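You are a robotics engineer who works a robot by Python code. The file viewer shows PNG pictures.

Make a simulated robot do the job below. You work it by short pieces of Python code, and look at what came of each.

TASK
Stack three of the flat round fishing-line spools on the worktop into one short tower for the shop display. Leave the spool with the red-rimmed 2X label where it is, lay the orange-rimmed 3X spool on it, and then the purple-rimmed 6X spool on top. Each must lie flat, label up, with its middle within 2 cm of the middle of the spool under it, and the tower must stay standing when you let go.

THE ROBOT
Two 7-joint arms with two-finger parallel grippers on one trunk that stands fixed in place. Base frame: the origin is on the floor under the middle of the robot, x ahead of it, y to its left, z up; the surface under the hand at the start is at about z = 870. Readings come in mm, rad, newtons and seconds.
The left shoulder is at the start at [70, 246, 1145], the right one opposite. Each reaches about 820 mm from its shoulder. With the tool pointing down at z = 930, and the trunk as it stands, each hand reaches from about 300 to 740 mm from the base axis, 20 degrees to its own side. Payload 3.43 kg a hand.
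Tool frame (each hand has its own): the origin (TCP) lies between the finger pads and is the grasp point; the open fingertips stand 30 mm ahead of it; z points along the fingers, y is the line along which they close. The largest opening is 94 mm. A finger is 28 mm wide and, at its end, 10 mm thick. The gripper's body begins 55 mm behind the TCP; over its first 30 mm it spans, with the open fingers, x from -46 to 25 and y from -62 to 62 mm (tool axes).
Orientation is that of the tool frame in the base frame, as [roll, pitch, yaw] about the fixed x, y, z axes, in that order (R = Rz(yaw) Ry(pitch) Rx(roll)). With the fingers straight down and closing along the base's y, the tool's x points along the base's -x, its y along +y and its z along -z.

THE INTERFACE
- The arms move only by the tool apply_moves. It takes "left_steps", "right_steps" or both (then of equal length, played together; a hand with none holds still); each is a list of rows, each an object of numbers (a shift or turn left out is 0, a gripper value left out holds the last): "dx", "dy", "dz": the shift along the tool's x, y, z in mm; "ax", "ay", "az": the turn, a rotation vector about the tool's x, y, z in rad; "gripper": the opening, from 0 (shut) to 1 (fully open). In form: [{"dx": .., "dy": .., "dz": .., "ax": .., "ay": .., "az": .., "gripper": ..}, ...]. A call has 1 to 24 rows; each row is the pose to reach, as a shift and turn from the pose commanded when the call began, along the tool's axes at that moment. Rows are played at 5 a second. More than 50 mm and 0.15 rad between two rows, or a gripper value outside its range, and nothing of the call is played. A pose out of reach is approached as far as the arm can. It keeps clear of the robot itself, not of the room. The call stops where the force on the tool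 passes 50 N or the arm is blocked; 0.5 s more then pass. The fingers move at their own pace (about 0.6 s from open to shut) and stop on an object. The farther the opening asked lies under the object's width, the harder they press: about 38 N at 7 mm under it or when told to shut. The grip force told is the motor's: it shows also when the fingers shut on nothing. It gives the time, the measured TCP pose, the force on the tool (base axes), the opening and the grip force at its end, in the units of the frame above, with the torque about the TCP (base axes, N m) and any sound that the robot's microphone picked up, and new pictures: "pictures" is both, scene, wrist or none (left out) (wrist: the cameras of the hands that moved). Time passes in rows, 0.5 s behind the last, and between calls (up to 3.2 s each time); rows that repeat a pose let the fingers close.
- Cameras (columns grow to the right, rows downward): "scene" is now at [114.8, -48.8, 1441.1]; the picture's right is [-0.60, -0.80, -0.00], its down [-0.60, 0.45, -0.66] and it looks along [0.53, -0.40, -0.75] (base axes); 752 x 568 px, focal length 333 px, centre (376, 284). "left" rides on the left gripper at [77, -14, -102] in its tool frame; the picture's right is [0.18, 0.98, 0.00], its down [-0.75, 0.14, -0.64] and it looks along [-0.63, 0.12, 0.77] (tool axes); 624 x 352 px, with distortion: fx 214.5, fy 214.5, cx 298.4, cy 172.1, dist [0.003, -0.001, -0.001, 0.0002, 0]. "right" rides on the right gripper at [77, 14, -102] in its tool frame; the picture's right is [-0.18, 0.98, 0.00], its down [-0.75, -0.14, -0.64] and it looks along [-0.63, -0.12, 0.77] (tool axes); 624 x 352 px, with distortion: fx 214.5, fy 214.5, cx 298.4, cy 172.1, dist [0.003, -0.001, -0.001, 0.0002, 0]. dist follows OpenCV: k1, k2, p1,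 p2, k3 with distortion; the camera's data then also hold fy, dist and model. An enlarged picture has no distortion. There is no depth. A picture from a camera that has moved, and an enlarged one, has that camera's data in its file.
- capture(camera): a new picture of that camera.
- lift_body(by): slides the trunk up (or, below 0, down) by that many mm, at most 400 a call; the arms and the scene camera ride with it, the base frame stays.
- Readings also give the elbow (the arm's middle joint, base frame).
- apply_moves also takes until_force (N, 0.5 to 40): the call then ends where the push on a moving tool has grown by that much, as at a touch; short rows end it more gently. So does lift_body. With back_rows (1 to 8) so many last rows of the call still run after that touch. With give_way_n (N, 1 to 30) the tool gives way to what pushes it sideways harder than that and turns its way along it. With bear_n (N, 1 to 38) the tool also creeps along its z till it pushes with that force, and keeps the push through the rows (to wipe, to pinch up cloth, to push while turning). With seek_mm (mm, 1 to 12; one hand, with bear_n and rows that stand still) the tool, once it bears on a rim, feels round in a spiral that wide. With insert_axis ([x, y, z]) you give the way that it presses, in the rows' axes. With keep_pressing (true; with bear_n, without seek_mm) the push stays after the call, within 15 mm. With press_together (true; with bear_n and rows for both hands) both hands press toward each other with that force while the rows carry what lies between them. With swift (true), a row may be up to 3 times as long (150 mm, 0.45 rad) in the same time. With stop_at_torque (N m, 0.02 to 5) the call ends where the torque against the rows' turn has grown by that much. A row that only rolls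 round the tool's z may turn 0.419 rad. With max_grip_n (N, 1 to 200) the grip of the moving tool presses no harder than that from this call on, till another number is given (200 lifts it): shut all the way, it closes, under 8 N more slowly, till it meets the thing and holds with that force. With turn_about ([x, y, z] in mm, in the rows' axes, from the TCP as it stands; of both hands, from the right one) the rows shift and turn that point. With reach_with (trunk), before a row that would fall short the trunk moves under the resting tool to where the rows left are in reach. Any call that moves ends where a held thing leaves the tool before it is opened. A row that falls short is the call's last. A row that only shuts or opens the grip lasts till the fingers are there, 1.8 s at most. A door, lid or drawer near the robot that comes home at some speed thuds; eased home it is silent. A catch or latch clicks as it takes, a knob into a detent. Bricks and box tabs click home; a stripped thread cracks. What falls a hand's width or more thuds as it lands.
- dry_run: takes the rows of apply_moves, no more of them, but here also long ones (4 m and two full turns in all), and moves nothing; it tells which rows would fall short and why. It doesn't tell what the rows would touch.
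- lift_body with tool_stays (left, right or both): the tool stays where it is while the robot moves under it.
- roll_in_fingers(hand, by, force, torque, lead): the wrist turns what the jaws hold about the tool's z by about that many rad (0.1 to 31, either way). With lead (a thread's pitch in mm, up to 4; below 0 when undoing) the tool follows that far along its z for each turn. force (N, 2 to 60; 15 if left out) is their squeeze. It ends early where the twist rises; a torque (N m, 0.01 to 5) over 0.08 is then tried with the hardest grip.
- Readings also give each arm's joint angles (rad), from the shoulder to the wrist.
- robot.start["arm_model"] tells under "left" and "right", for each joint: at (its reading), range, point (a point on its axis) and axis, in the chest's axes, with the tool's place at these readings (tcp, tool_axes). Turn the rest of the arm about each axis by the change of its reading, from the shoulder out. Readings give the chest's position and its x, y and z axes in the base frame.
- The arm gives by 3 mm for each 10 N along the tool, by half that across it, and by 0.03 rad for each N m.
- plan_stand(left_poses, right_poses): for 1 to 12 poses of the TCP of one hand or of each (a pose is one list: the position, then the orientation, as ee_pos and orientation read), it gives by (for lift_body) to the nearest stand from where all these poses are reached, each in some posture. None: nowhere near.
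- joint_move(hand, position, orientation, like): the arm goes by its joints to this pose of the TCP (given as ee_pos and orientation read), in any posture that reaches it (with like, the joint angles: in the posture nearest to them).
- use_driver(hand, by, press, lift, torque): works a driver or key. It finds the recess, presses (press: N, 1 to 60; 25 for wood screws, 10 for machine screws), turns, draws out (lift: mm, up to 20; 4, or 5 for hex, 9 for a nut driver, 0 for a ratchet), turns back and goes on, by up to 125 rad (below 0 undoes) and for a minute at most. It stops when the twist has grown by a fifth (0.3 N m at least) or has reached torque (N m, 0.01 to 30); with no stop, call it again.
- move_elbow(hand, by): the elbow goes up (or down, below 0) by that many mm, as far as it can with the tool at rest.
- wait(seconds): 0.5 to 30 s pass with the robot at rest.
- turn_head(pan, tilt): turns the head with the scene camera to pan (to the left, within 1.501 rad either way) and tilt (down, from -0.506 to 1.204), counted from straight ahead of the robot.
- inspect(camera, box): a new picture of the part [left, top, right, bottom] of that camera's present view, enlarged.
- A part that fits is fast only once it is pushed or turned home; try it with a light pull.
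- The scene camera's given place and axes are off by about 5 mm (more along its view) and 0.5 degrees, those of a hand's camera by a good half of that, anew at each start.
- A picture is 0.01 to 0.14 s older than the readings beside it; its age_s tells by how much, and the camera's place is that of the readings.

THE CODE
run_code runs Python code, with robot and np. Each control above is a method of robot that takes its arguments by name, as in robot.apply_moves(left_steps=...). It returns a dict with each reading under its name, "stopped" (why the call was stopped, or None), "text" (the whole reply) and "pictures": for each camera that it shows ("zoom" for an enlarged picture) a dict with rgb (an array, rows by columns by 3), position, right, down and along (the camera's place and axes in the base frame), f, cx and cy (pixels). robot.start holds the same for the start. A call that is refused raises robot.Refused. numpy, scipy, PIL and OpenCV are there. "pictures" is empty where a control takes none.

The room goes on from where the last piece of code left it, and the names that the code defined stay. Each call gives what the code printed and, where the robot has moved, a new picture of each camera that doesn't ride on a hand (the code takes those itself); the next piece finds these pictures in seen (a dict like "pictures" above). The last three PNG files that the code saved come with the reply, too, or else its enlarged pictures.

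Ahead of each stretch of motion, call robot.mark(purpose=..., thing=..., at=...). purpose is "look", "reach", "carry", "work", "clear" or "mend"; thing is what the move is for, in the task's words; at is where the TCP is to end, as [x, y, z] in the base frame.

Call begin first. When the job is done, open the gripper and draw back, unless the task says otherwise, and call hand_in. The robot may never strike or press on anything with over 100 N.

Request:
begin()

```text
The code runs in /workdir/runs/start0.
t: 0.0
left_ee_pos: [489.2, -31.8, 1075.9]
left_orientation: [-3.141, 0.0, -3.142]
left_force: [-0.5, 0.0, -1.0]
left_torque: [0.02, -0.01, 0.01]
left_grip_width: 94.2
left_grasp_force: 0.1
left_joint angles: [2.525, -0.14, 0.7, 1.4, 0.089, -1.41, 1.18]
left_elbow: [251.8, 188.2, 1364.9]
right_ee_pos: [368.7, -455.6, 1084.5]
right_orientation: [-3.14, 0.0, -3.141]
right_force: [0.5, -0.2, 0.3]
right_torque: [0.01, 0.02, -0.01]
right_grip_width: 94.1
right_grasp_force: 0.1
right_joint angles: [2.717, 1.707, 0.883, 2.005, 0.44, 2.77, 2.299]
right_elbow: [80.6, -535.3, 1123.5]
trunk travel left (down, up): [-725.0, 115.0]
chest position: [-0.3, -0.7, 1145.3]
chest axes: [[1.0, 0.0002, -0.0001], [-0.0002, 1.0, 0.0002], [0.0001, -0.0002, 1.0]]
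head pan, tilt: [-0.644, 0.845]
at 0 s; pictures: scene
```

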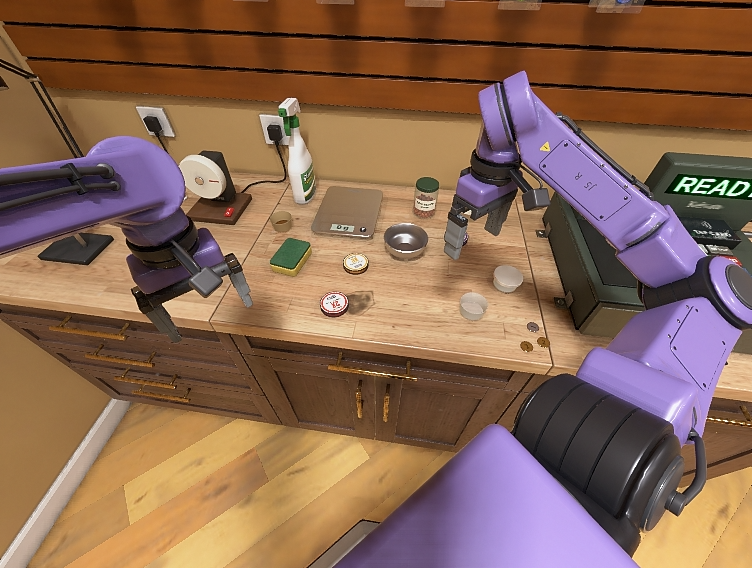

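```python
from PIL import Image
print(robot.start.keys())
s=robot.start['pictures']['scene']
print({k:v for k,v in s.items() if k!='rgb'})
def save(p,name,scale=1):
    im=Image.fromarray(p['rgb'])
    if scale!=1: im=im.resize((int(im.width*scale),int(im.height*scale)),Image.LANCZOS)
    im.save(name)
z=robot.inspect(camera='scene',box=[260,170,560,370]); Z0=z['pictures']['zoom']; save(Z0,'z0.png')
print({k:v for k,v in Z0.items() if k!='rgb'}, Z0['rgb'].shape)
l=robot.capture(camera='left'); L0=l['pictures']['left']; save(L0,'l0.png',2)
r=robot.capture(camera='right'); R0=r['pictures']['right']; save(R0,'r0.png',2)
print({k:v for k,v in L0.items() if k!='rgb'})
print({k:v for k,v in R0.items() if k!='rgb'})
print(robot.start['arm_model'])
```

```text
dict_keys(['stopped', 'text', 't', 'left_ee_pos', 'left_orientation', 'left_force', 'left_torque', 'left_grip_width', 'left_grasp_force', 'left_joint angles', 'left_elbow', 'right_ee_pos', 'right_orientation', 'right_force', 'right_torque', 'right_grip_width', 'right_grasp_force', 'right_joint angles', 'right_elbow', 'trunk travel left (down, up)', 'chest position', 'chest axes', 'head pan, tilt', 'pictures', 'arm_model'])
{'position': array([ 114.8,  -48.8, 1441.1]), 'right': array([-6.003e-01, -7.998e-01, -1.000e-04]), 'down': array([-0.5983,  0.4491, -0.6636]), 'along': array([ 0.5308, -0.3983, -0.7481]), 'f': 333.4, 'cx': 376.0, 'cy': 284.0, 'age_s': 0.13}
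{'position': array([ 114.8,  -48.8, 1441.1]), 'right': array([-6.003e-01, -7.998e-01, -1.000e-04]), 'down': array([-0.5983,  0.4491, -0.6636]), 'along': array([ 0.5308, -0.3983, -0.7481]), 'f': 835.8, 'cx': 290.8, 'cy': 319.1, 'age_s': 0.13} (568, 752, 3)
{'position': array([ 410.3,  -46.2, 1178.1]), 'right': array([-1.832e-01,  9.830e-01, -9.000e-04]), 'down': array([0.7537, 0.141 , 0.6419]), 'along': array([ 0.6311,  0.1169, -0.7668]), 'f': 214.5, 'cx': 298.4, 'cy': 172.1, 'fy': 214.5, 'dist': array([ 0.003 , -0.001 , -0.001 ,  0.0002,  0.    ]), 'model': 'radial', 'age_s': 0.117}
{'position': array([ 291.4, -442.7, 1188.3]), 'right': array([0.1837, 0.9829, 0.0015]), 'down': array([ 0.7534, -0.1417,  0.6422]), 'along': array([ 0.6314, -0.1169, -0.7666]), 'f': 214.5, 'cx': 298.4, 'cy': 172.1, 'fy': 214.5, 'dist': array([ 0.003 , -0.001 , -0.001 ,  0.0002,  0.    ]), 'model': 'radial', 'age_s': 0.117}
{'left': {'at': [2.52514, -0.1391, 0.6997, 1.39975, 0.08936, -1.4097, 1.18054], 'range': [[-1.15192, 2.96706], [-0.40143, 2.56563], [-2.56563, 2.56563], [0.03491, 2.51327], [-2.86234, 2.86234], [-2.86234, 2.86234], [-3.00197, 3.00197]], 'point': [[69.9, 177.3, 0.0], [69.9, 246.5, 0.0], [119.6, 234.5, 70.2], [252.6, 187.5, 218.8], [337.3, 116.9, 205.4], [487.8, -31.4, 121.3], [487.8, -31.4, 66.3]], 'axis': [[0.0, -1.0, 0.0002], [-0.816, 0.0001, 0.578], [-0.5724, 0.1385, -0.8082], [0.5868, 0.7576, -0.2858], [-0.6618, 0.6521, 0.3698], [-0.801, -0.3294, 0.4998], [-0.0006, 0.0003, 1.0]], 'slides': [False, False, False, False, False, False, False], 'tcp': [487.9, -31.5, -68.7], 'tool_axes': [[-1.0, -0.0002, -0.0006], [-0.0002, 1.0, -0.0003], [0.0006, -0.0003, -1.0]]}, 'right': {'at': [2.71748, 1.70693, 0.88383, 2.00608, 0.44017, 2.76984, 2.29912], 'range': [[-1.15192, 2.96706], [-0.40143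, 2.56563], [-2.56563, 2.56563], [0.03491, 2.51327], [-2.86234, 2.86234], [-2.86234, 2.86234], [-3.00197, 3.00197]], 'point': [[69.9, -176.8, 0.1], [69.9, -246.0, 0.1], [65.0, -332.1, -10.6], [80.2, -536.0, -22.7], [179.1, -529.4, 27.5], [368.6, -456.0, 129.5], [368.6, -456.0, 74.5]], 'axis': [[0.0, -1.0, 0.0002], [0.9114, -0.0001, -0.4115], [-0.0559, -0.9908, -0.1235], [-0.4461, -0.0859, 0.8909], [0.8335, 0.3227, 0.4485], [0.646, 0.5765, -0.5002], [0.0001, -0.0003, -1.0]], 'slides': [False, False, False, False, False, False, False], 'tcp': [368.7, -456.1, -60.5], 'tool_axes': [[-1.0, -0.0005, -0.0001], [-0.0005, 1.0, -0.0003], [0.0001, -0.0003, -1.0]]}}
at 0 s; pictures: z0.png, l0.png, r0.png
```

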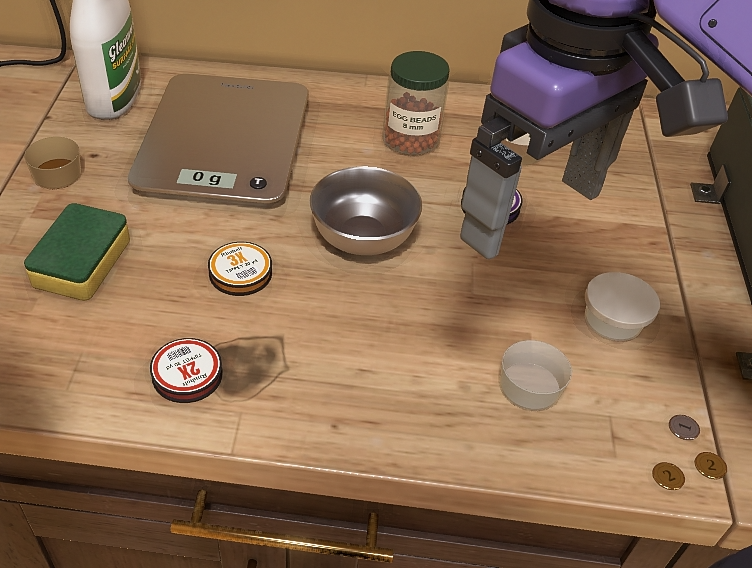

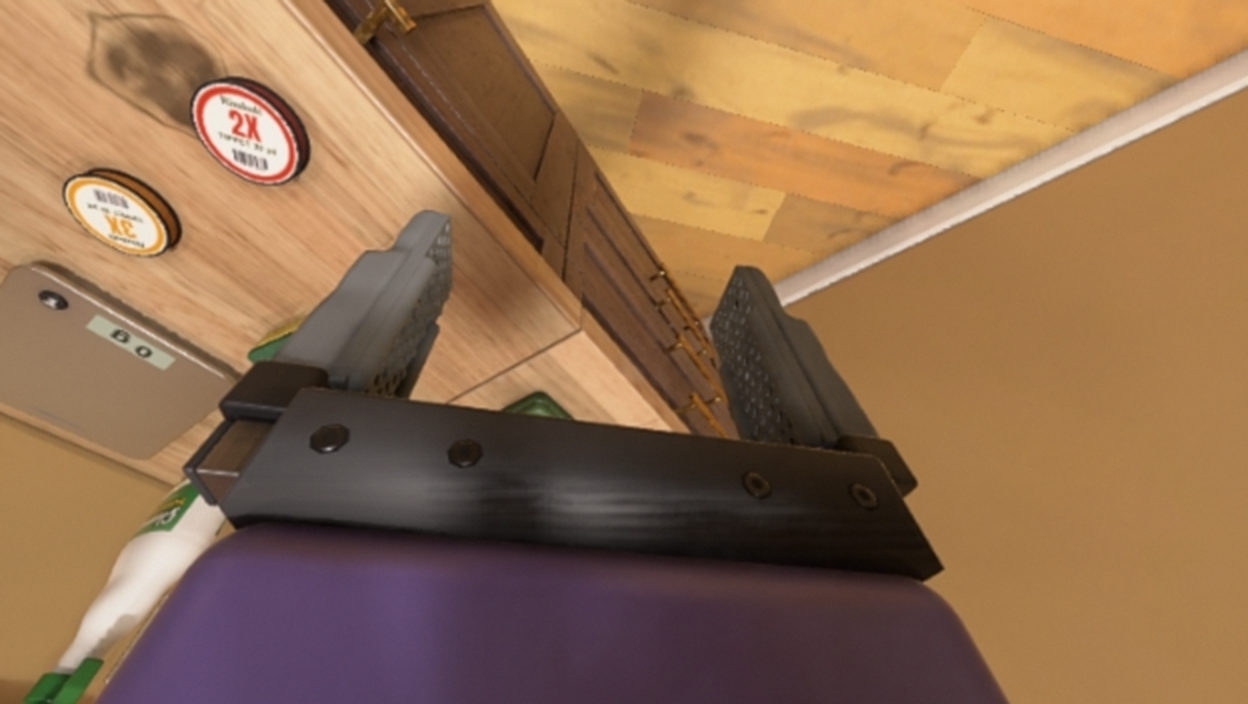

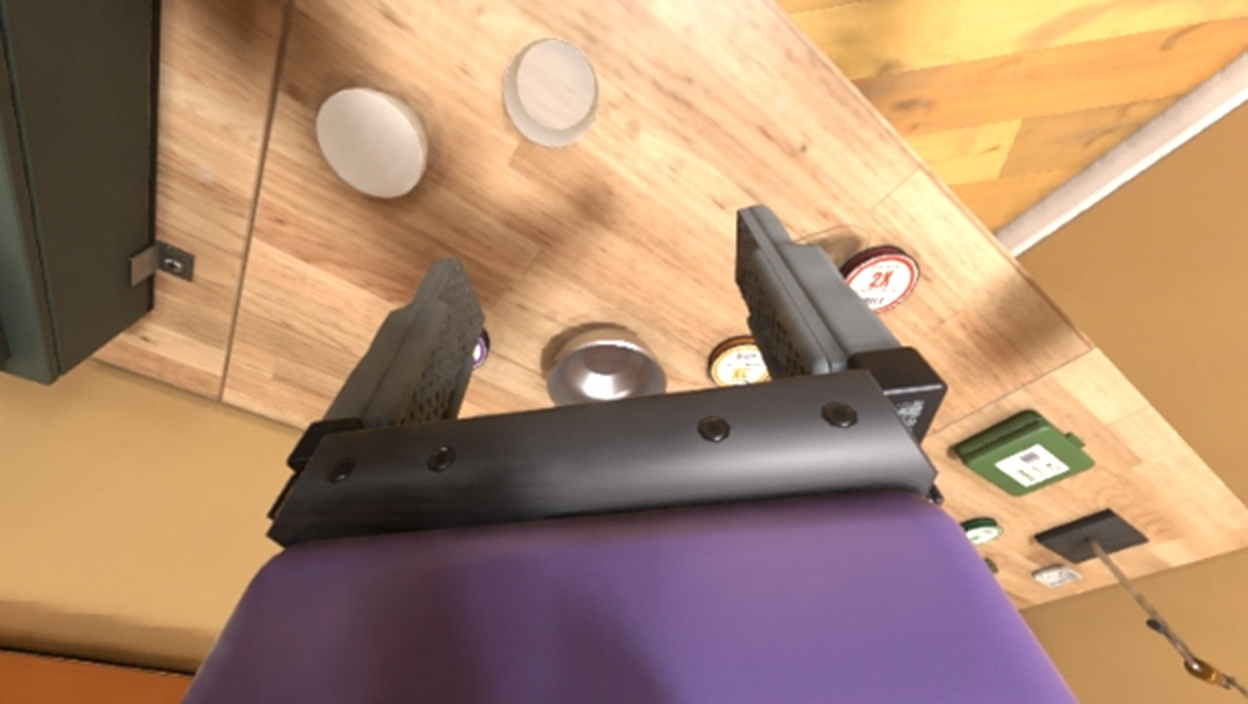

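```python
z=robot.inspect(camera='scene',box=[300,240,400,325]); Z1=z['pictures']['zoom']; save(Z1,'z1.png')
z=robot.inspect(camera='scene',box=[400,205,525,300]); Z2=z['pictures']['zoom']; save(Z2,'z2.png')
z=robot.inspect(camera='left',box=[10,20,180,140]); Z3=z['pictures']['zoom']; save(Z3,'z3.png')
for Z in (Z1,Z2,Z3): print({k:v for k,v in Z.items() if k!='rgb'}, Z['rgb'].shape)
```

```text
{'position': array([ 114.8,  -48.8, 1441.1]), 'right': array([-6.003e-01, -7.998e-01, -1.000e-04]), 'down': array([-0.5983,  0.4491, -0.6636]), 'along': array([ 0.5308, -0.3983, -0.7481]), 'f': 2228.1, 'cx': 549.7, 'cy': 294.0, 'age_s': 0.13} (568, 752, 3)
{'position': array([ 114.8,  -48.8, 1441.1]), 'right': array([-6.003e-01, -7.998e-01, -1.000e-04]), 'down': array([-0.5983,  0.4491, -0.6636]), 'along': array([ 0.5308, -0.3983, -0.7481]), 'f': 1993.6, 'cx': -141.2, 'cy': 472.3, 'age_s': 0.13} (568, 752, 3)
{'position': array([ 410.3,  -46.2, 1178.1]), 'right': array([-1.832e-01,  9.830e-01, -9.000e-04]), 'down': array([0.7537, 0.141 , 0.6419]), 'along': array([ 0.6311,  0.1169, -0.7668]), 'f': 626.9, 'cx': 905.2, 'cy': 442.7, 'age_s': 0.117} (350, 624, 3)
at 0 s; pictures: z1.png, z2.png, z3.png
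```

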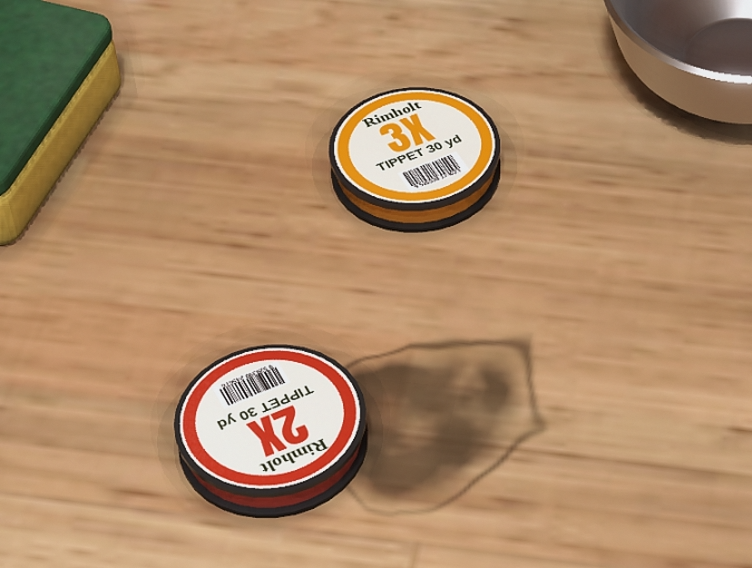

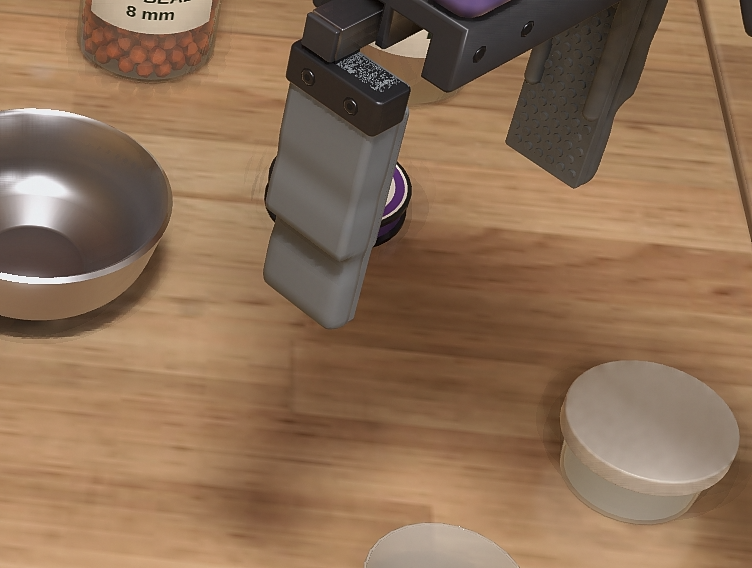

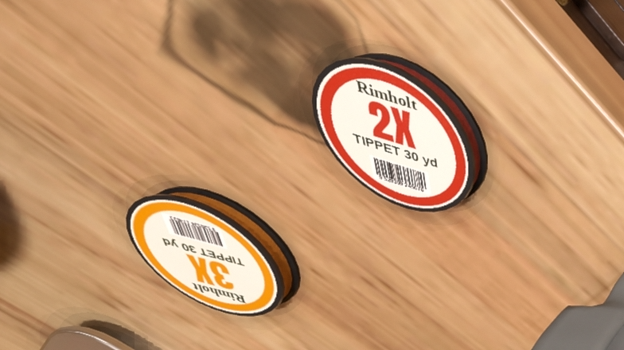

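```python
import cv2
from scipy.spatial.transform import Rotation as Rot
def ray(p,u,v):
    d=p['along']+p['right']*(u-p['cx'])/p['f']+p['down']*(v-p['cy'])/p.get('fy',p['f'])
    return d/np.linalg.norm(d)
def onz(p,u,v,z):
    d=ray(p,u,v); return p['position']+d*(z-p['position'][2])/d[2]
def proj(p,X):
    d=np.asarray(X,float)-p['position']; a=d@p['along']
    return np.stack([p['cx']+p['f']*(d@p['right'])/a, p['cy']+p['f']*(d@p['down'])/a],-1)
def tri(obs):
    A=np.zeros((3,3));b=np.zeros(3)
    for p,u,v in obs:
        d=ray(p,u,v);M=np.eye(3)-np.outer(d,d);A+=M;b+=M@p['position']
    X=np.linalg.solve(A,b)
    return X,[np.linalg.norm(np.cross(X-p['position'],ray(p,u,v))) for p,u,v in obs]
def ringfit(p,u,v,z,rad,kind):
    # outer edge of the coloured ring
    hsv=cv2.cvtColor(p['rgb'],cv2.COLOR_RGB2HSV).astype(int)
    H,S,V=hsv[...,0],hsv[...,1],hsv[...,2]
    if kind=='red': m=((H<8)|(H>170))&(S>150)&(V>150)
    elif kind=='orange': m=(H>12)&(H<26)&(S>185)&(V>190)
    else: m=(H>120)&(H<155)&(S>90)&(V>70)
    yy,xx=np.mgrid[:m.shape[0],:m.shape[1]]
    m&=(np.hypot(xx-u,yy-v)<rad)
    n,lab,st,ce=cv2.connectedComponentsWithStats(m.astype(np.uint8))
    k=1+np.argmax(st[1:,2]*st[1:,3])
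    cs,_=cv2.findContours((lab==k).astype(np.uint8),cv2.RETR_EXTERNAL,cv2.CHAIN_APPROX_NONE)
    c=max(cs,key=len)[:,0,:].astype(float)
    P=np.array([onz(p,a,b,z) for a,b in c])[:,:2]
    A=np.c_[2*P,np.ones(len(P))]; s=np.linalg.lstsq(A,(P**2).sum(1),rcond=None)[0]
    r=np.sqrt(s[2]+s[0]**2+s[1]**2)
    res=np.linalg.norm(P-s[:2],axis=1)-r
    return np.r_[s[:2],z],r,res.std(),proj(p,np.r_[s[:2],z])
out={}
for name,kind,a,b in [('2X','red',(271,417),(395,134)),('3X','orange',(415,145),(206,255))]:
    for zz in (875,880,885,890):
        A=ringfit(Z1,*a,zz,110,kind);B=ringfit(Z3,*b,zz,110,kind)
        print(name,zz,A[0].round(1),round(A[1],1),round(A[2],2),B[0].round(1),round(B[1],1),round(B[2],2))
    print(tri([(Z1,*A[3]),(Z3,*B[3])]))
print('outer',onz(Z1,175,420,882),onz(Z1,367,412,882), np.linalg.norm(onz(Z1,175,420,882)-onz(Z1,367,412,882)))
print('purple',onz(Z2,265,195,882),onz(Z2,412,190,882),onz(Z2,338,190,882))
for n,(u,v) in dict(bowl=(365,200),bowlR=(422,205),bowlL=(310,203),cup=(534,365),lid=(622,298),sponge=(128,220),jar=(415,145)).items(): print(n,onz(Z0,u,v,895).round())
```

```text
2X 875 [ 528.8 -245.9  875. ] 27.6 0.12 [ 527.9 -258.1  875. ] 28.4 0.14
2X 880 [ 525.1 -244.1  880. ] 27.3 0.12 [ 525.9 -254.6  880. ] 27.9 0.13
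2X 885 [ 521.5 -242.4  885. ] 27.1 0.12 [ 524.  -251.1  885. ] 27.4 0.13
2X 890 [ 517.8 -240.7  890. ] 26.8 0.11 [ 522.  -247.6  890. ] 27.0 0.13
(array([ 517.93288555, -241.585792  ,  894.16979678]), [np.float64(3.0981946626221504), np.float64(3.0981946626222836)])
3X 875 [ 603.4 -354.4  875. ] 27.3 0.18 [ 605.8 -371.   875. ] 28.1 0.22
3X 880 [ 599.1 -351.7  880. ] 27.1 0.18 [ 602.5 -365.6  880. ] 27.7 0.22
3X 885 [ 594.7 -349.   885. ] 26.8 0.18 [ 599.3 -360.2  885. ] 27.2 0.21
3X 890 [ 590.4 -346.3  890. ] 26.6 0.18 [ 596.1 -354.9  890. ] 26.7 0.21
(array([ 588.45570085, -344.62024887,  896.67544044]), [np.float64(2.990010631708924), np.float64(2.990010631708773)])
outer [ 540.3243497  -218.46410355  882.        ] [ 506.22164231 -269.32711942  882.        ] 61.237578617819025
purple [ 533.99339023 -580.54385191  882.        ] [ 498.50621213 -633.25755552  882.        ] [ 517.55291104 -607.88721139  882.        ]
bowl [ 585. -494.  895.]
bowlR [ 545. -535.  895.]
bowlL [ 614. -448.  895.]
cup [ 340. -471.  895.]
lid [ 345. -591.  895.]
sponge [ 701. -290.  895.]
jar [ 622. -596.  895.]
at 0 s; pictures: none, as the robot has not moved
```

```python
def Rdown(yaw):
    return Rot.from_euler('z',yaw).as_matrix()@np.diag([-1.,1.,-1.])
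state=dict(robot.start)
def cur(st=None):
    st=st or state
    return np.array(st['right_ee_pos'],float),Rot.from_euler('xyz',st['right_orientation']).as_matrix()
cmd=[np.array(robot.start['right_ee_pos'],float),Rdown(0)]
def rows_for(poses,base=None):
    p0,R0_=base or cmd
    rows=[]
    for p,R,g in poses:
        d=R0_.T@(np.asarray(p,float)-p0); a=Rot.from_matrix(R0_.T@R).as_rotvec()
        r=dict(dx=float(d[0]),dy=float(d[1]),dz=float(d[2]),ax=float(a[0]),ay=float(a[1]),az=float(a[2]))
        if g is not None: r['gripper']=float(g)
        rows.append(r)
    return rows
for yaw in (-0.5,0,0.3,0.5):
    W=[(597,-355,990),(597,-355,903),(597,-355,950),(524,-248,950),(524,-248,917),(524,-248,1000),(518,-608,1000),(518,-608,903),(518,-608,1000),(524,-248,1000),(524,-248,930),(480,-300,1060)]
    r=robot.dry_run(right_steps=rows_for([(w,Rdown(yaw),None) for w in W]))
    print(yaw,r['text'])
# top-down map of the scene picture
def ortho(p,z,x0=300,x1=800,y0=-760,y1=-120,s=1.5):
    xs=np.arange(x1,x0,-1/s); ys=np.arange(y1,y0,-1/s)
    Y,X=np.meshgrid(ys,xs); uv=proj(p,np.stack([X,Y,np.full_like(X,z)],-1)).astype(np.float32)
    im=cv2.remap(p['rgb'],uv[...,0],uv[...,1],cv2.INTER_CUBIC).copy()
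    for x in range(x0,x1,50):
        cv2.line(im,(0,int((x1-x)*s)),(12,int((x1-x)*s)),(0,0,255),1); cv2.putText(im,str(x),(14,int((x1-x)*s)+4),0,0.4,(0,0,255),1)
    for y in range((y0//50+1)*50,y1,50):
        cv2.line(im,(int((y1-y)*s),0),(int((y1-y)*s),12),(0,0,255),1); cv2.putText(im,str(y),(int((y1-y)*s)-18,24),0,0.4,(0,0,255),1)
    return im
Image.fromarray(ortho(Z0,880)).save('o.png')
```

```text
-0.5 right hand would fall short: row 5, 6, 10, 12 (row 5: joint 3, 7 at its end (1 is at the shoulder); short by 23.0 mm and 0.017 rad; another posture of the arm reaches the last pose; with reach_with the robot looks for a place from which the rows are in reach)
0 every row is in reach
0.3 every row is in reach
0.5 every row is in reach
at 0 s; pictures: scene, o.png
```

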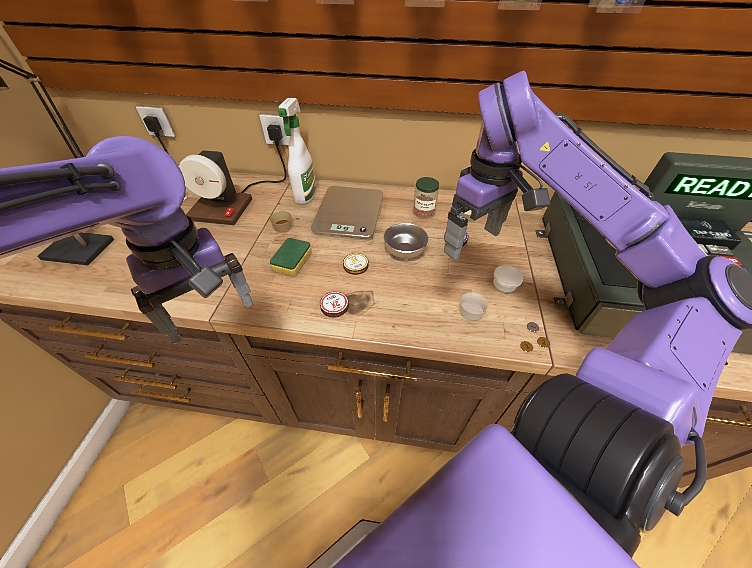

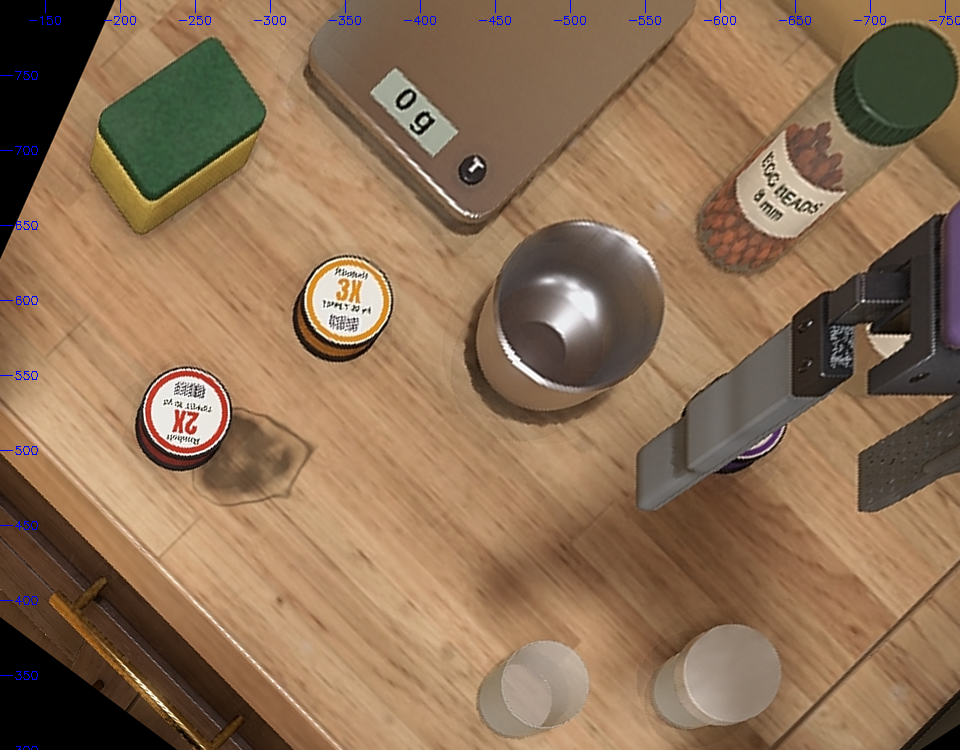

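```python
from scipy.spatial.transform import Slerp
from scipy.interpolate import splprep, splev
YAW=0.3
def path(ctrl,R1=None,g0=None,g1=None,step=40,n=None):
    # Bezier through control points from the commanded pose, eased
    P=np.array([cmd[0]]+[np.asarray(c,float) for c in ctrl])
    from math import comb
    t=np.linspace(0,1,400);k=len(P)-1
    C=sum(comb(k,i)*((1-t)**(k-i)*t**i)[:,None]*P[i] for i in range(k+1))
    s=np.r_[0,np.cumsum(np.linalg.norm(np.diff(C,axis=0),axis=1))]
    R1=cmd[1] if R1 is None else R1
    ang=np.linalg.norm(Rot.from_matrix(cmd[1].T@R1).as_rotvec())
    n=n or max(2,int(np.ceil(max(s[-1]*1.3/step,ang*1.3/0.12))))
    u=np.arange(1,n+1)/n; e=0.5*u+0.5*(0.5-0.5*np.cos(np.pi*u))
    sl=Slerp([0,1],Rot.from_matrix([cmd[1],R1]))
    return [(np.array([np.interp(x*s[-1],s,C[:,j]) for j in range(3)]),sl(min(x,1)).as_matrix(),None if g1 is None else (g1 if g0 is None else g0+(g1-g0)*x)) for x in e]
def go(poses,**kw):
    global state
    r=robot.apply_moves(right_steps=rows_for(poses),**kw); state=r
    if r['stopped']:
        cmd[0],cmd[1]=cur(r)
    else:
        cmd[0],cmd[1]=np.asarray(poses[-1][0],float),poses[-1][1]
    print('stopped:',r['stopped'],'| pos',r['right_ee_pos'],r['right_orientation'],'F',r['right_force'],'w',r['right_grip_width'],r['right_grasp_force'],'t',r['t'])
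    return r
tgt=[595,-353,975]
P=path([(560,-369,1040),tgt],Rdown(YAW),1.0,0.9)
print(len(P),robot.dry_run(right_steps=rows_for(P))['text'])
robot.mark(purpose='reach',thing='orange-rimmed 3X spool',at=tgt)
r=go(P)
print(r['text'])
R1p=robot.capture(camera='right')['pictures']['right']; save(R1p,'r1.png',2)
Z4=robot.inspect(camera='scene',box=[400,195,525,290])['pictures']['zoom']; save(Z4,'z4.png')
```

```text
10 every row is in reach
stopped: None | pos [594.8, -353.6, 975.2] [-3.139, -0.003, -2.84] F [-0.2, -0.1, -0.5] w 84.7 0.0 t 2.6
t: 2.6
left_ee_pos: [489.4, -32.0, 1075.8]
left_orientation: [-3.141, 0.0, -3.142]
left_force: [1.5, 0.3, 0.4]
left_torque: [0.0, -0.01, -0.02]
left_grip_width: 94.2
left_grasp_force: 0.1
left_joint angles: [2.525, -0.14, 0.7, 1.398, 0.091, -1.412, 1.182]
left_elbow: [252.5, 186.7, 1364.4]
right_ee_pos: [594.8, -353.6, 975.2]
right_orientation: [-3.139, -0.003, -2.84]
right_force: [-0.2, -0.1, -0.5]
right_torque: [0.01, -0.02, 0.04]
right_grip_width: 84.7
right_grasp_force: 0.0
right_joint angles: [1.998, 0.812, 0.949, 1.29, 1.44, 1.651, 2.697]
right_elbow: [272.1, -437.8, 1214.1]
right joints allow a turn about the tool's z of: [0.349, -5.585]
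trunk travel left (down, up): [-725.0, 115.0]
chest position: [0.5, 0.2, 1144.8]
chest axes: [[1.0, 0.0, -0.0001], [0.0, 1.0, 0.0002], [0.0001, -0.0002, 1.0]]
head pan, tilt: [-0.644, 0.845]
at 3 s; pictures: scene, r1.png, z4.png
```

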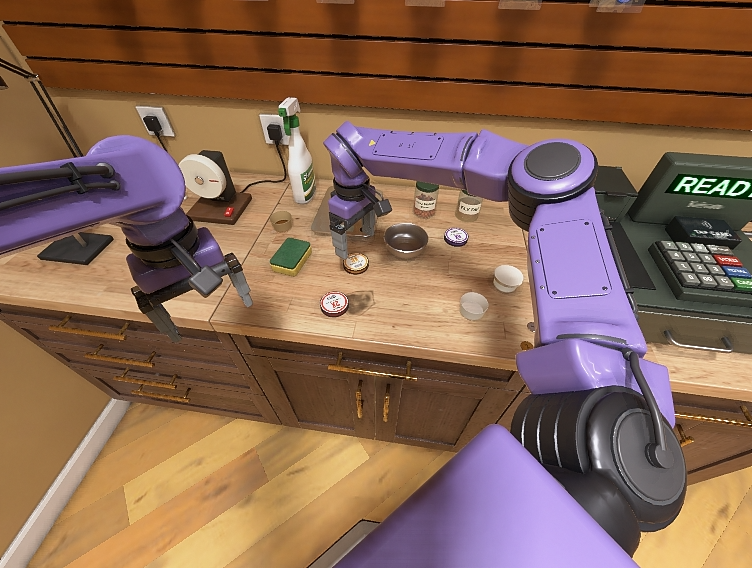

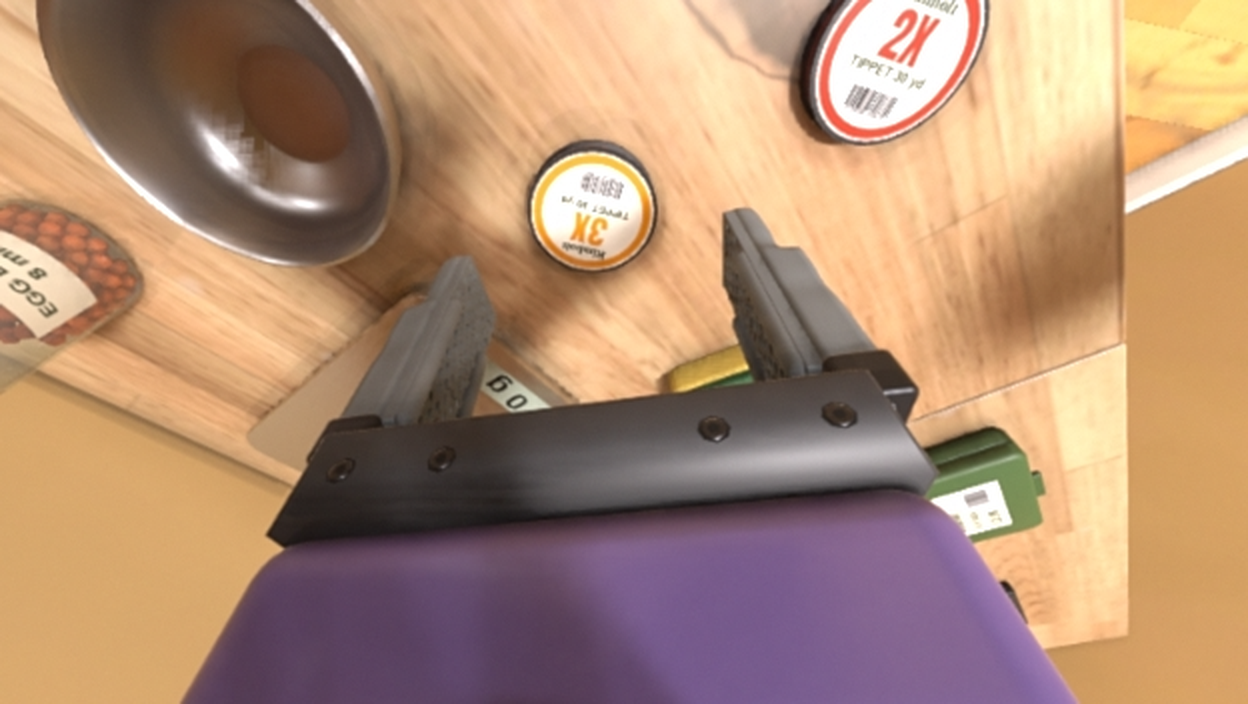

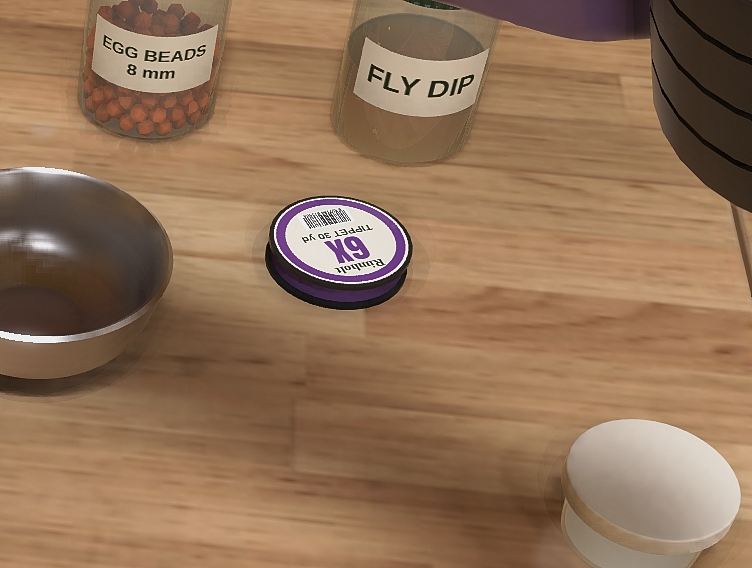

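```python
Z5=robot.inspect(camera='right',box=[220,55,380,145])['pictures']['zoom']; save(Z5,'z5.png',2)
Z6=robot.inspect(camera='right',box=[365,0,525,90])['pictures']['zoom']; save(Z6,'z6.png',2)
Z7=robot.inspect(camera='scene',box=[305,205,405,280])['pictures']['zoom']; save(Z7,'z7.png')
for zz in (875,880,885,890):
    A=ringfit(Z5,300,195,zz,150,'orange'); print('3X right',zz,A[0].round(1),round(A[1],2),round(A[2],2),A[3])
    A=ringfit(Z4,340,240,zz,90,'purple'); print('6X scene',zz,A[0].round(1),round(A[1],2),round(A[2],2),A[3])
print({k:v for k,v in Z5.items() if k!='rgb'})
```

```text
3X right 875 [ 601.8 -355.8  875. ] 26.56 1.65 [295.35777033 203.8589707 ]
6X scene 875 [ 526.4 -620.2  875. ] 27.39 0.2 [340.18821844 239.27549848]
3X right 880 [ 599.7 -356.   880. ] 25.91 1.61 [295.35777033 203.8589707 ]
6X scene 880 [ 522.8 -615.2  880. ] 27.15 0.2 [340.18821844 239.27549848]
3X right 885 [ 597.6 -356.2  885. ] 25.25 1.57 [295.35777033 203.8589707 ]
6X scene 885 [ 519.2 -610.1  885. ] 26.91 0.19 [340.18821844 239.27549848]
3X right 890 [ 595.4 -356.3  890. ] 24.6 1.53 [295.35777033 203.8589707 ]
6X scene 890 [ 515.5 -605.1  890. ] 26.67 0.19 [340.18821844 239.27549848]
{'position': array([ 515.6, -362.6, 1077.9]), 'right': array([-0.1164,  0.9932, -0.0034]), 'down': array([0.7626, 0.0916, 0.6403]), 'along': array([ 0.6363,  0.0718, -0.7681]), 'f': 837.0, 'cx': 305.7, 'cy': 455.7, 'age_s': 0.11}
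at 3 s; pictures: z5.png, z6.png, z7.png
```

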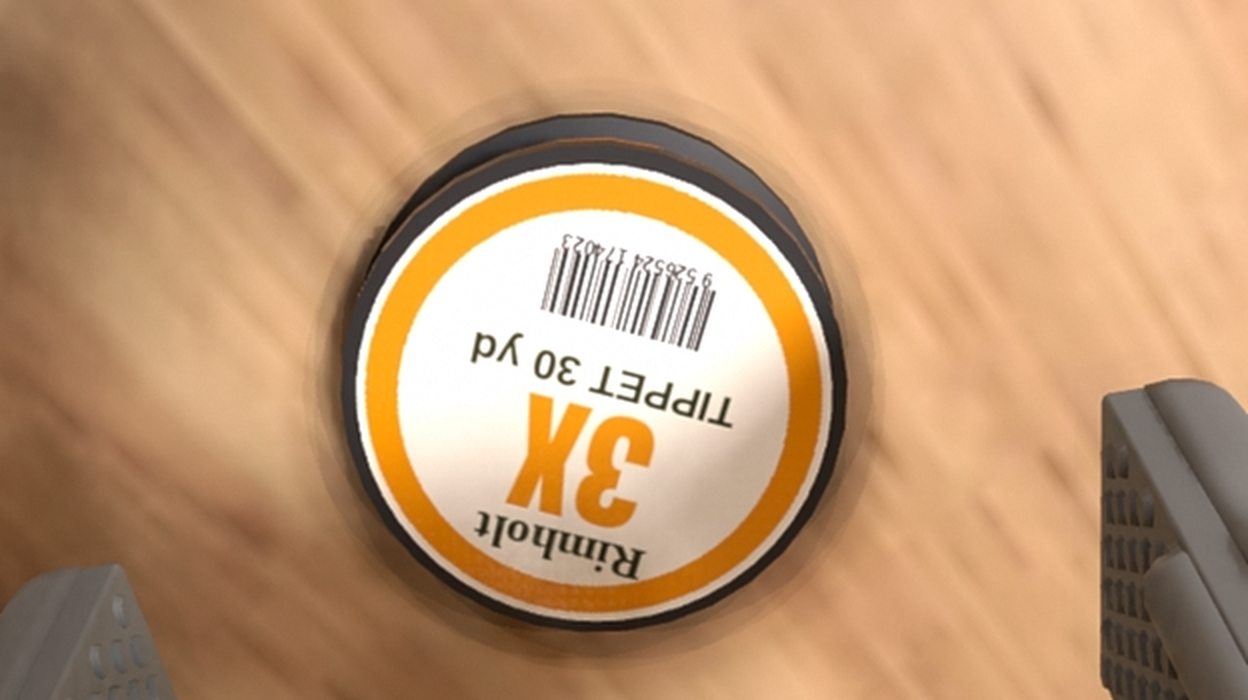

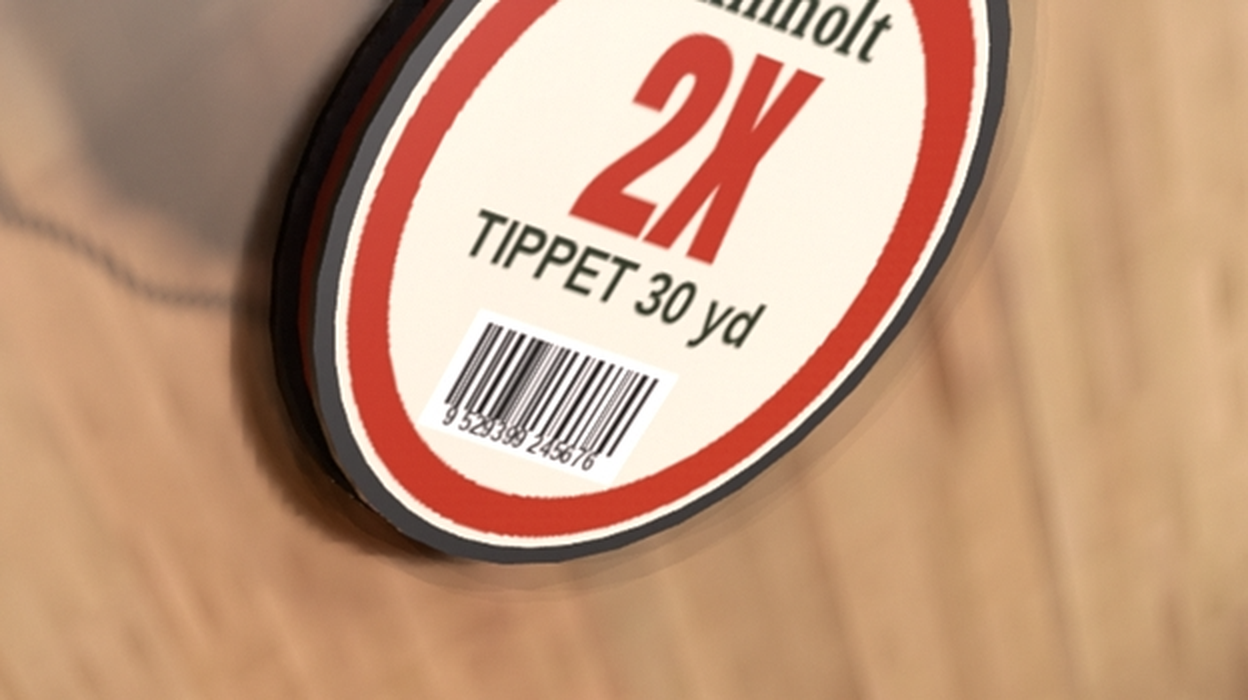

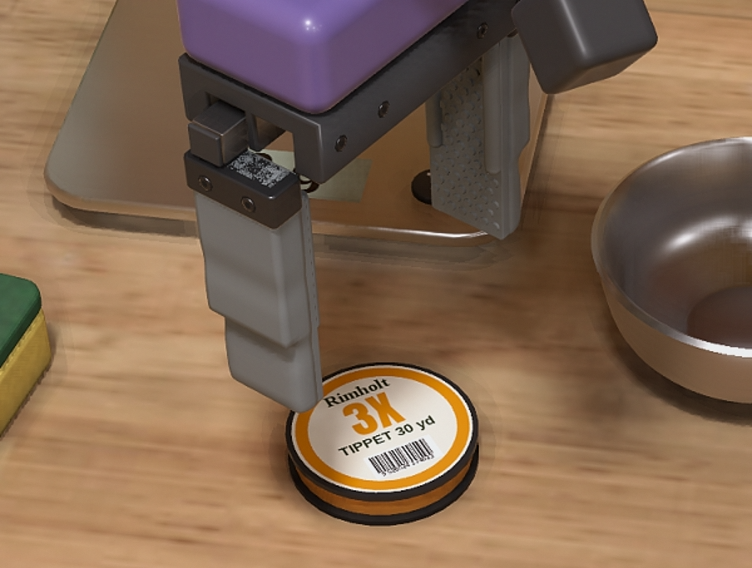

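```python
from scipy.optimize import least_squares
def ringpts(p,guess,kind,rr=(23,31),n=90):
    # outer edge of the coloured ring by radial saturation profile; guess=(x,y,z) in this camera's own frame
    im=p['rgb'].astype(np.float32); sat=(im.max(2)-im.min(2))/(im.max(2)+1e-3)*(im.max(2)>60)
    pts=[]
    for a in np.linspace(0,2*np.pi,n,endpoint=False):
        rs=np.linspace(*rr,120); X=np.c_[guess[0]+rs*np.cos(a),guess[1]+rs*np.sin(a),np.full_like(rs,guess[2])]
        uv=proj(p,X).astype(np.float32)
        if uv.min()<2 or uv[:,0].max()>im.shape[1]-3 or uv[:,1].max()>im.shape[0]-3: continue
        s=cv2.remap(sat,uv[None,:,0],uv[None,:,1],cv2.INTER_LINEAR)[0]
        k=np.argmax(s[:50]); hi=s[k]
        if hi<0.45: continue
        lo=s[k:].min(); th=(hi+max(lo,0.12))/2
        j=k+np.argmax(s[k:]<th)
        if j>k: pts.append(uv[j])
    return np.array(pts,float)
def circ(p,pts,z):
    P=np.array([onz(p,a,b,z) for a,b in pts])[:,:2]
    f=lambda s:np.linalg.norm(P-s[:2],axis=1)-s[2]
    s=least_squares(f,np.r_[P.mean(0),27],loss='soft_l1',f_scale=0.2).x
    return s,f(s)
obs=[]
for nm,cam,p,g in [('2X','scene',Z1,(521.5,-242.4,885)),('3X','scene',Z1,(594.7,-349,885)),('6X','scene',Z4,(519.2,-610.1,885)),
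                   ('2X','left',Z3,(524,-251.1,885)),('3X','left',Z3,(599.3,-360.2,885)),
                   ('3X','right',Z5,(599,-356.2,885)),('2X','right',Z6,tuple(onz(Z6,335,90,885)))]:
    for it in range(3):
        pts=ringpts(p,g,None); s,res=circ(p,pts,885); g=(s[0],s[1],885)
    pts=pts[np.abs(res)<0.5]
    print(nm,cam,s.round(2),len(pts),np.median(np.abs(res)).round(2))
    obs.append((nm,cam,p,pts))
def corr(p,e):
    B=np.c_[p['right'],p['down'],p['along']]
    q=dict(p); q['position']=p['position']+B@e[:3]
    B2=B@Rot.from_rotvec(e[3:]).as_matrix(); q['right'],q['down'],q['along']=B2.T
    return q
names=['2X','3X','6X'];cams=['scene','left','right']
sig={'scene':np.r_[3,3,5,[0.006]*3],'left':np.r_[2,2,3,[0.0035]*3],'right':np.r_[2,2,3,[0.0035]*3]}
def resid(x,obs):
    out=[]
    E={c:x[8+6*i:14+6*i] for i,c in enumerate(cams)}
    for nm,cam,p,pts in obs:
        q=corr(p,E[cam]*sig[cam]); i=names.index(nm)
        D=q['along']+np.outer((pts[:,0]-q['cx'])/q['f'],q['right'])+np.outer((pts[:,1]-q['cy'])/q['f'],q['down'])
        P=q['position']+D*((x[6]-q['position'][2])/D[:,2])[:,None]
        out.append((np.linalg.norm(P[:,:2]-x[2*i:2*i+2],axis=1)-x[7])/0.3/np.sqrt(len(pts)/4))
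    out.append(x[8:]); return np.concatenate(out)
x0=np.r_[524,-248,597,-355,518,-610,885,27,np.zeros(18)]
sol=least_squares(resid,x0,args=(obs,)); sd=np.sqrt(np.diag(np.linalg.inv(sol.jac.T@sol.jac)))
print(sol.x[:8].round(1),sd[:8].round(1),sol.cost); print(sol.x[8:].round(2))
# spool thickness from the scene zoom: lowest point of the bottom flange
Es=sol.x[8:14]*sig['scene']; q=corr(Z1,Es)
im=Z1['rgb'].copy(); im=cv2.resize(im,None,fx=2,fy=2,interpolation=cv2.INTER_CUBIC)
th=np.linspace(0,2*np.pi,60)
for i in (0,1):
    for dz,col in ((0,(0,255,0)),(-12,(0,255,255)),(-15,(255,0,255))):
        uv=proj(q,np.c_[sol.x[2*i]+30*np.cos(th),sol.x[2*i+1]+30*np.sin(th),np.full(60,sol.x[6]+dz)])
        for a in uv: cv2.circle(im,(int(a[0]*2+1),int(a[1]*2+1)),1,col,-1)
Image.fromarray(im[120:1080,300:1100]).save('chk.png')
```

```text
2X scene [ 521.5  -242.39   27.38] 90 0.04
3X scene [ 594.76 -348.98   27.34] 90 0.04
6X scene [ 519.19 -610.14   27.17] 90 0.09
2X left [ 524.03 -251.05   27.84] 90 0.03
3X left [ 599.35 -360.2    27.84] 90 0.04
3X right [ 598.05 -355.86   27.33] 90 0.02
2X right [ 523.94 -249.3    27.47] 62 0.04
[ 523.9 -248.1  598.4 -355.7  523.4 -620.5  884.8   27.6] [1.9 1.5 2.2 1.9 2.4 3.5 2.8 0.2] 2.5052280784391376
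[ 0.41 -0.29 -0.22  0.82  0.53 -0.48  0.12 -0.33  0.81  0.11  0.64  0.3
  0.14  0.31 -0.46 -0.06 -0.25  0.27]
at 3 s; pictures: chk.png
```

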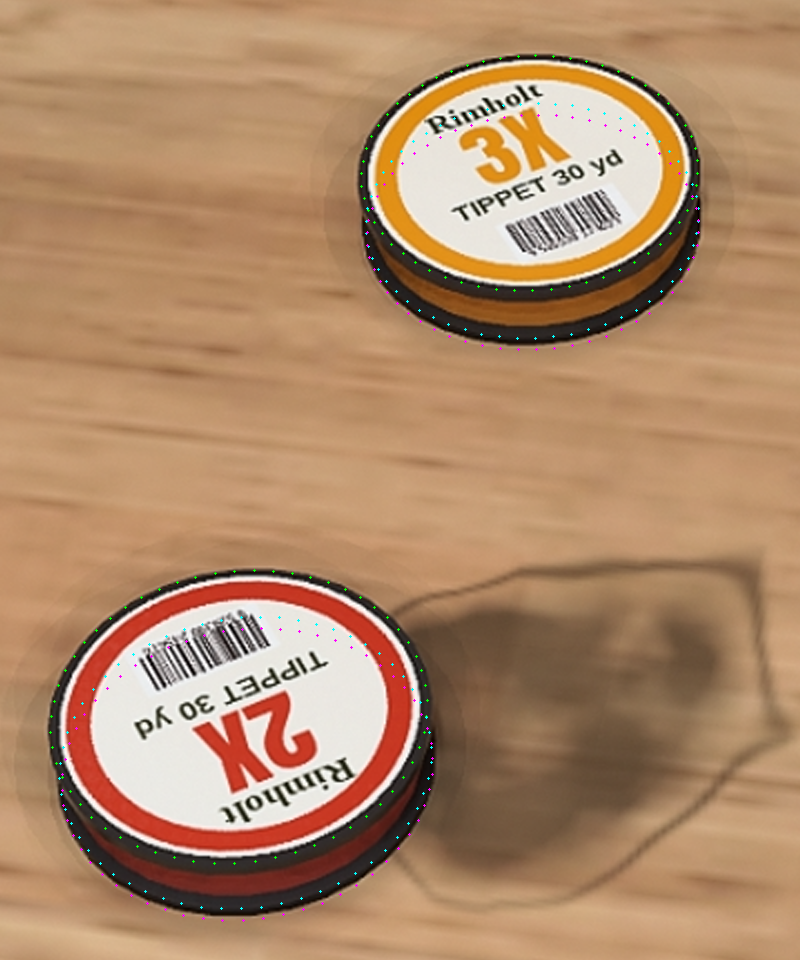

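```python
robot.mark(purpose='reach',thing='orange-rimmed 3X spool',at=[598.4,-355.7,902])
r=go(path([(598.4,-355.7,945),(598.4,-355.7,920)],n=3))
Z8=robot.inspect(camera='right',box=[200,75,400,188])['pictures']['zoom']; save(Z8,'z8.png',2)
Z9=robot.inspect(camera='scene',box=[305,215,405,290])['pictures']['zoom']; save(Z9,'z9.png')
g=(598,-356,885)
for it in range(3):
    pts=ringpts(Z8,g,None); s,res=circ(Z8,pts,885); g=(s[0],s[1],885)
pts=pts[np.abs(res)<0.5]; print(s,len(pts))
obs.append(('3X','right',Z8,pts))
sol=least_squares(resid,sol.x,args=(obs,)); sd=np.sqrt(np.diag(np.linalg.inv(sol.jac.T@sol.jac)))
print(sol.x[:8].round(1),sd[:8].round(1),sol.cost); print(sol.x[8:].round(2))
```

```text
stopped: None | pos [599.5, -357.1, 921.5] [-3.141, -0.003, -2.84] F [0.1, -0.7, -0.4] w 84.7 0.0 t 3.7
[ 597.54535268 -355.96589344   26.45581207] 90
[ 525.5 -248.7  600.8 -357.5  525.3 -625.   881.7   27.8] [1.9 1.4 2.1 1.7 2.3 3.1 2.5 0.2] 10.378608577643936
[ 0.44 -0.01 -0.87  0.92  0.6  -0.57  0.74 -0.28  0.98 -0.1   0.71  0.17
 -0.69  0.43 -0.28 -0.69 -0.86 -0.2 ]
at 4 s; pictures: scene, z8.png, z9.png
```

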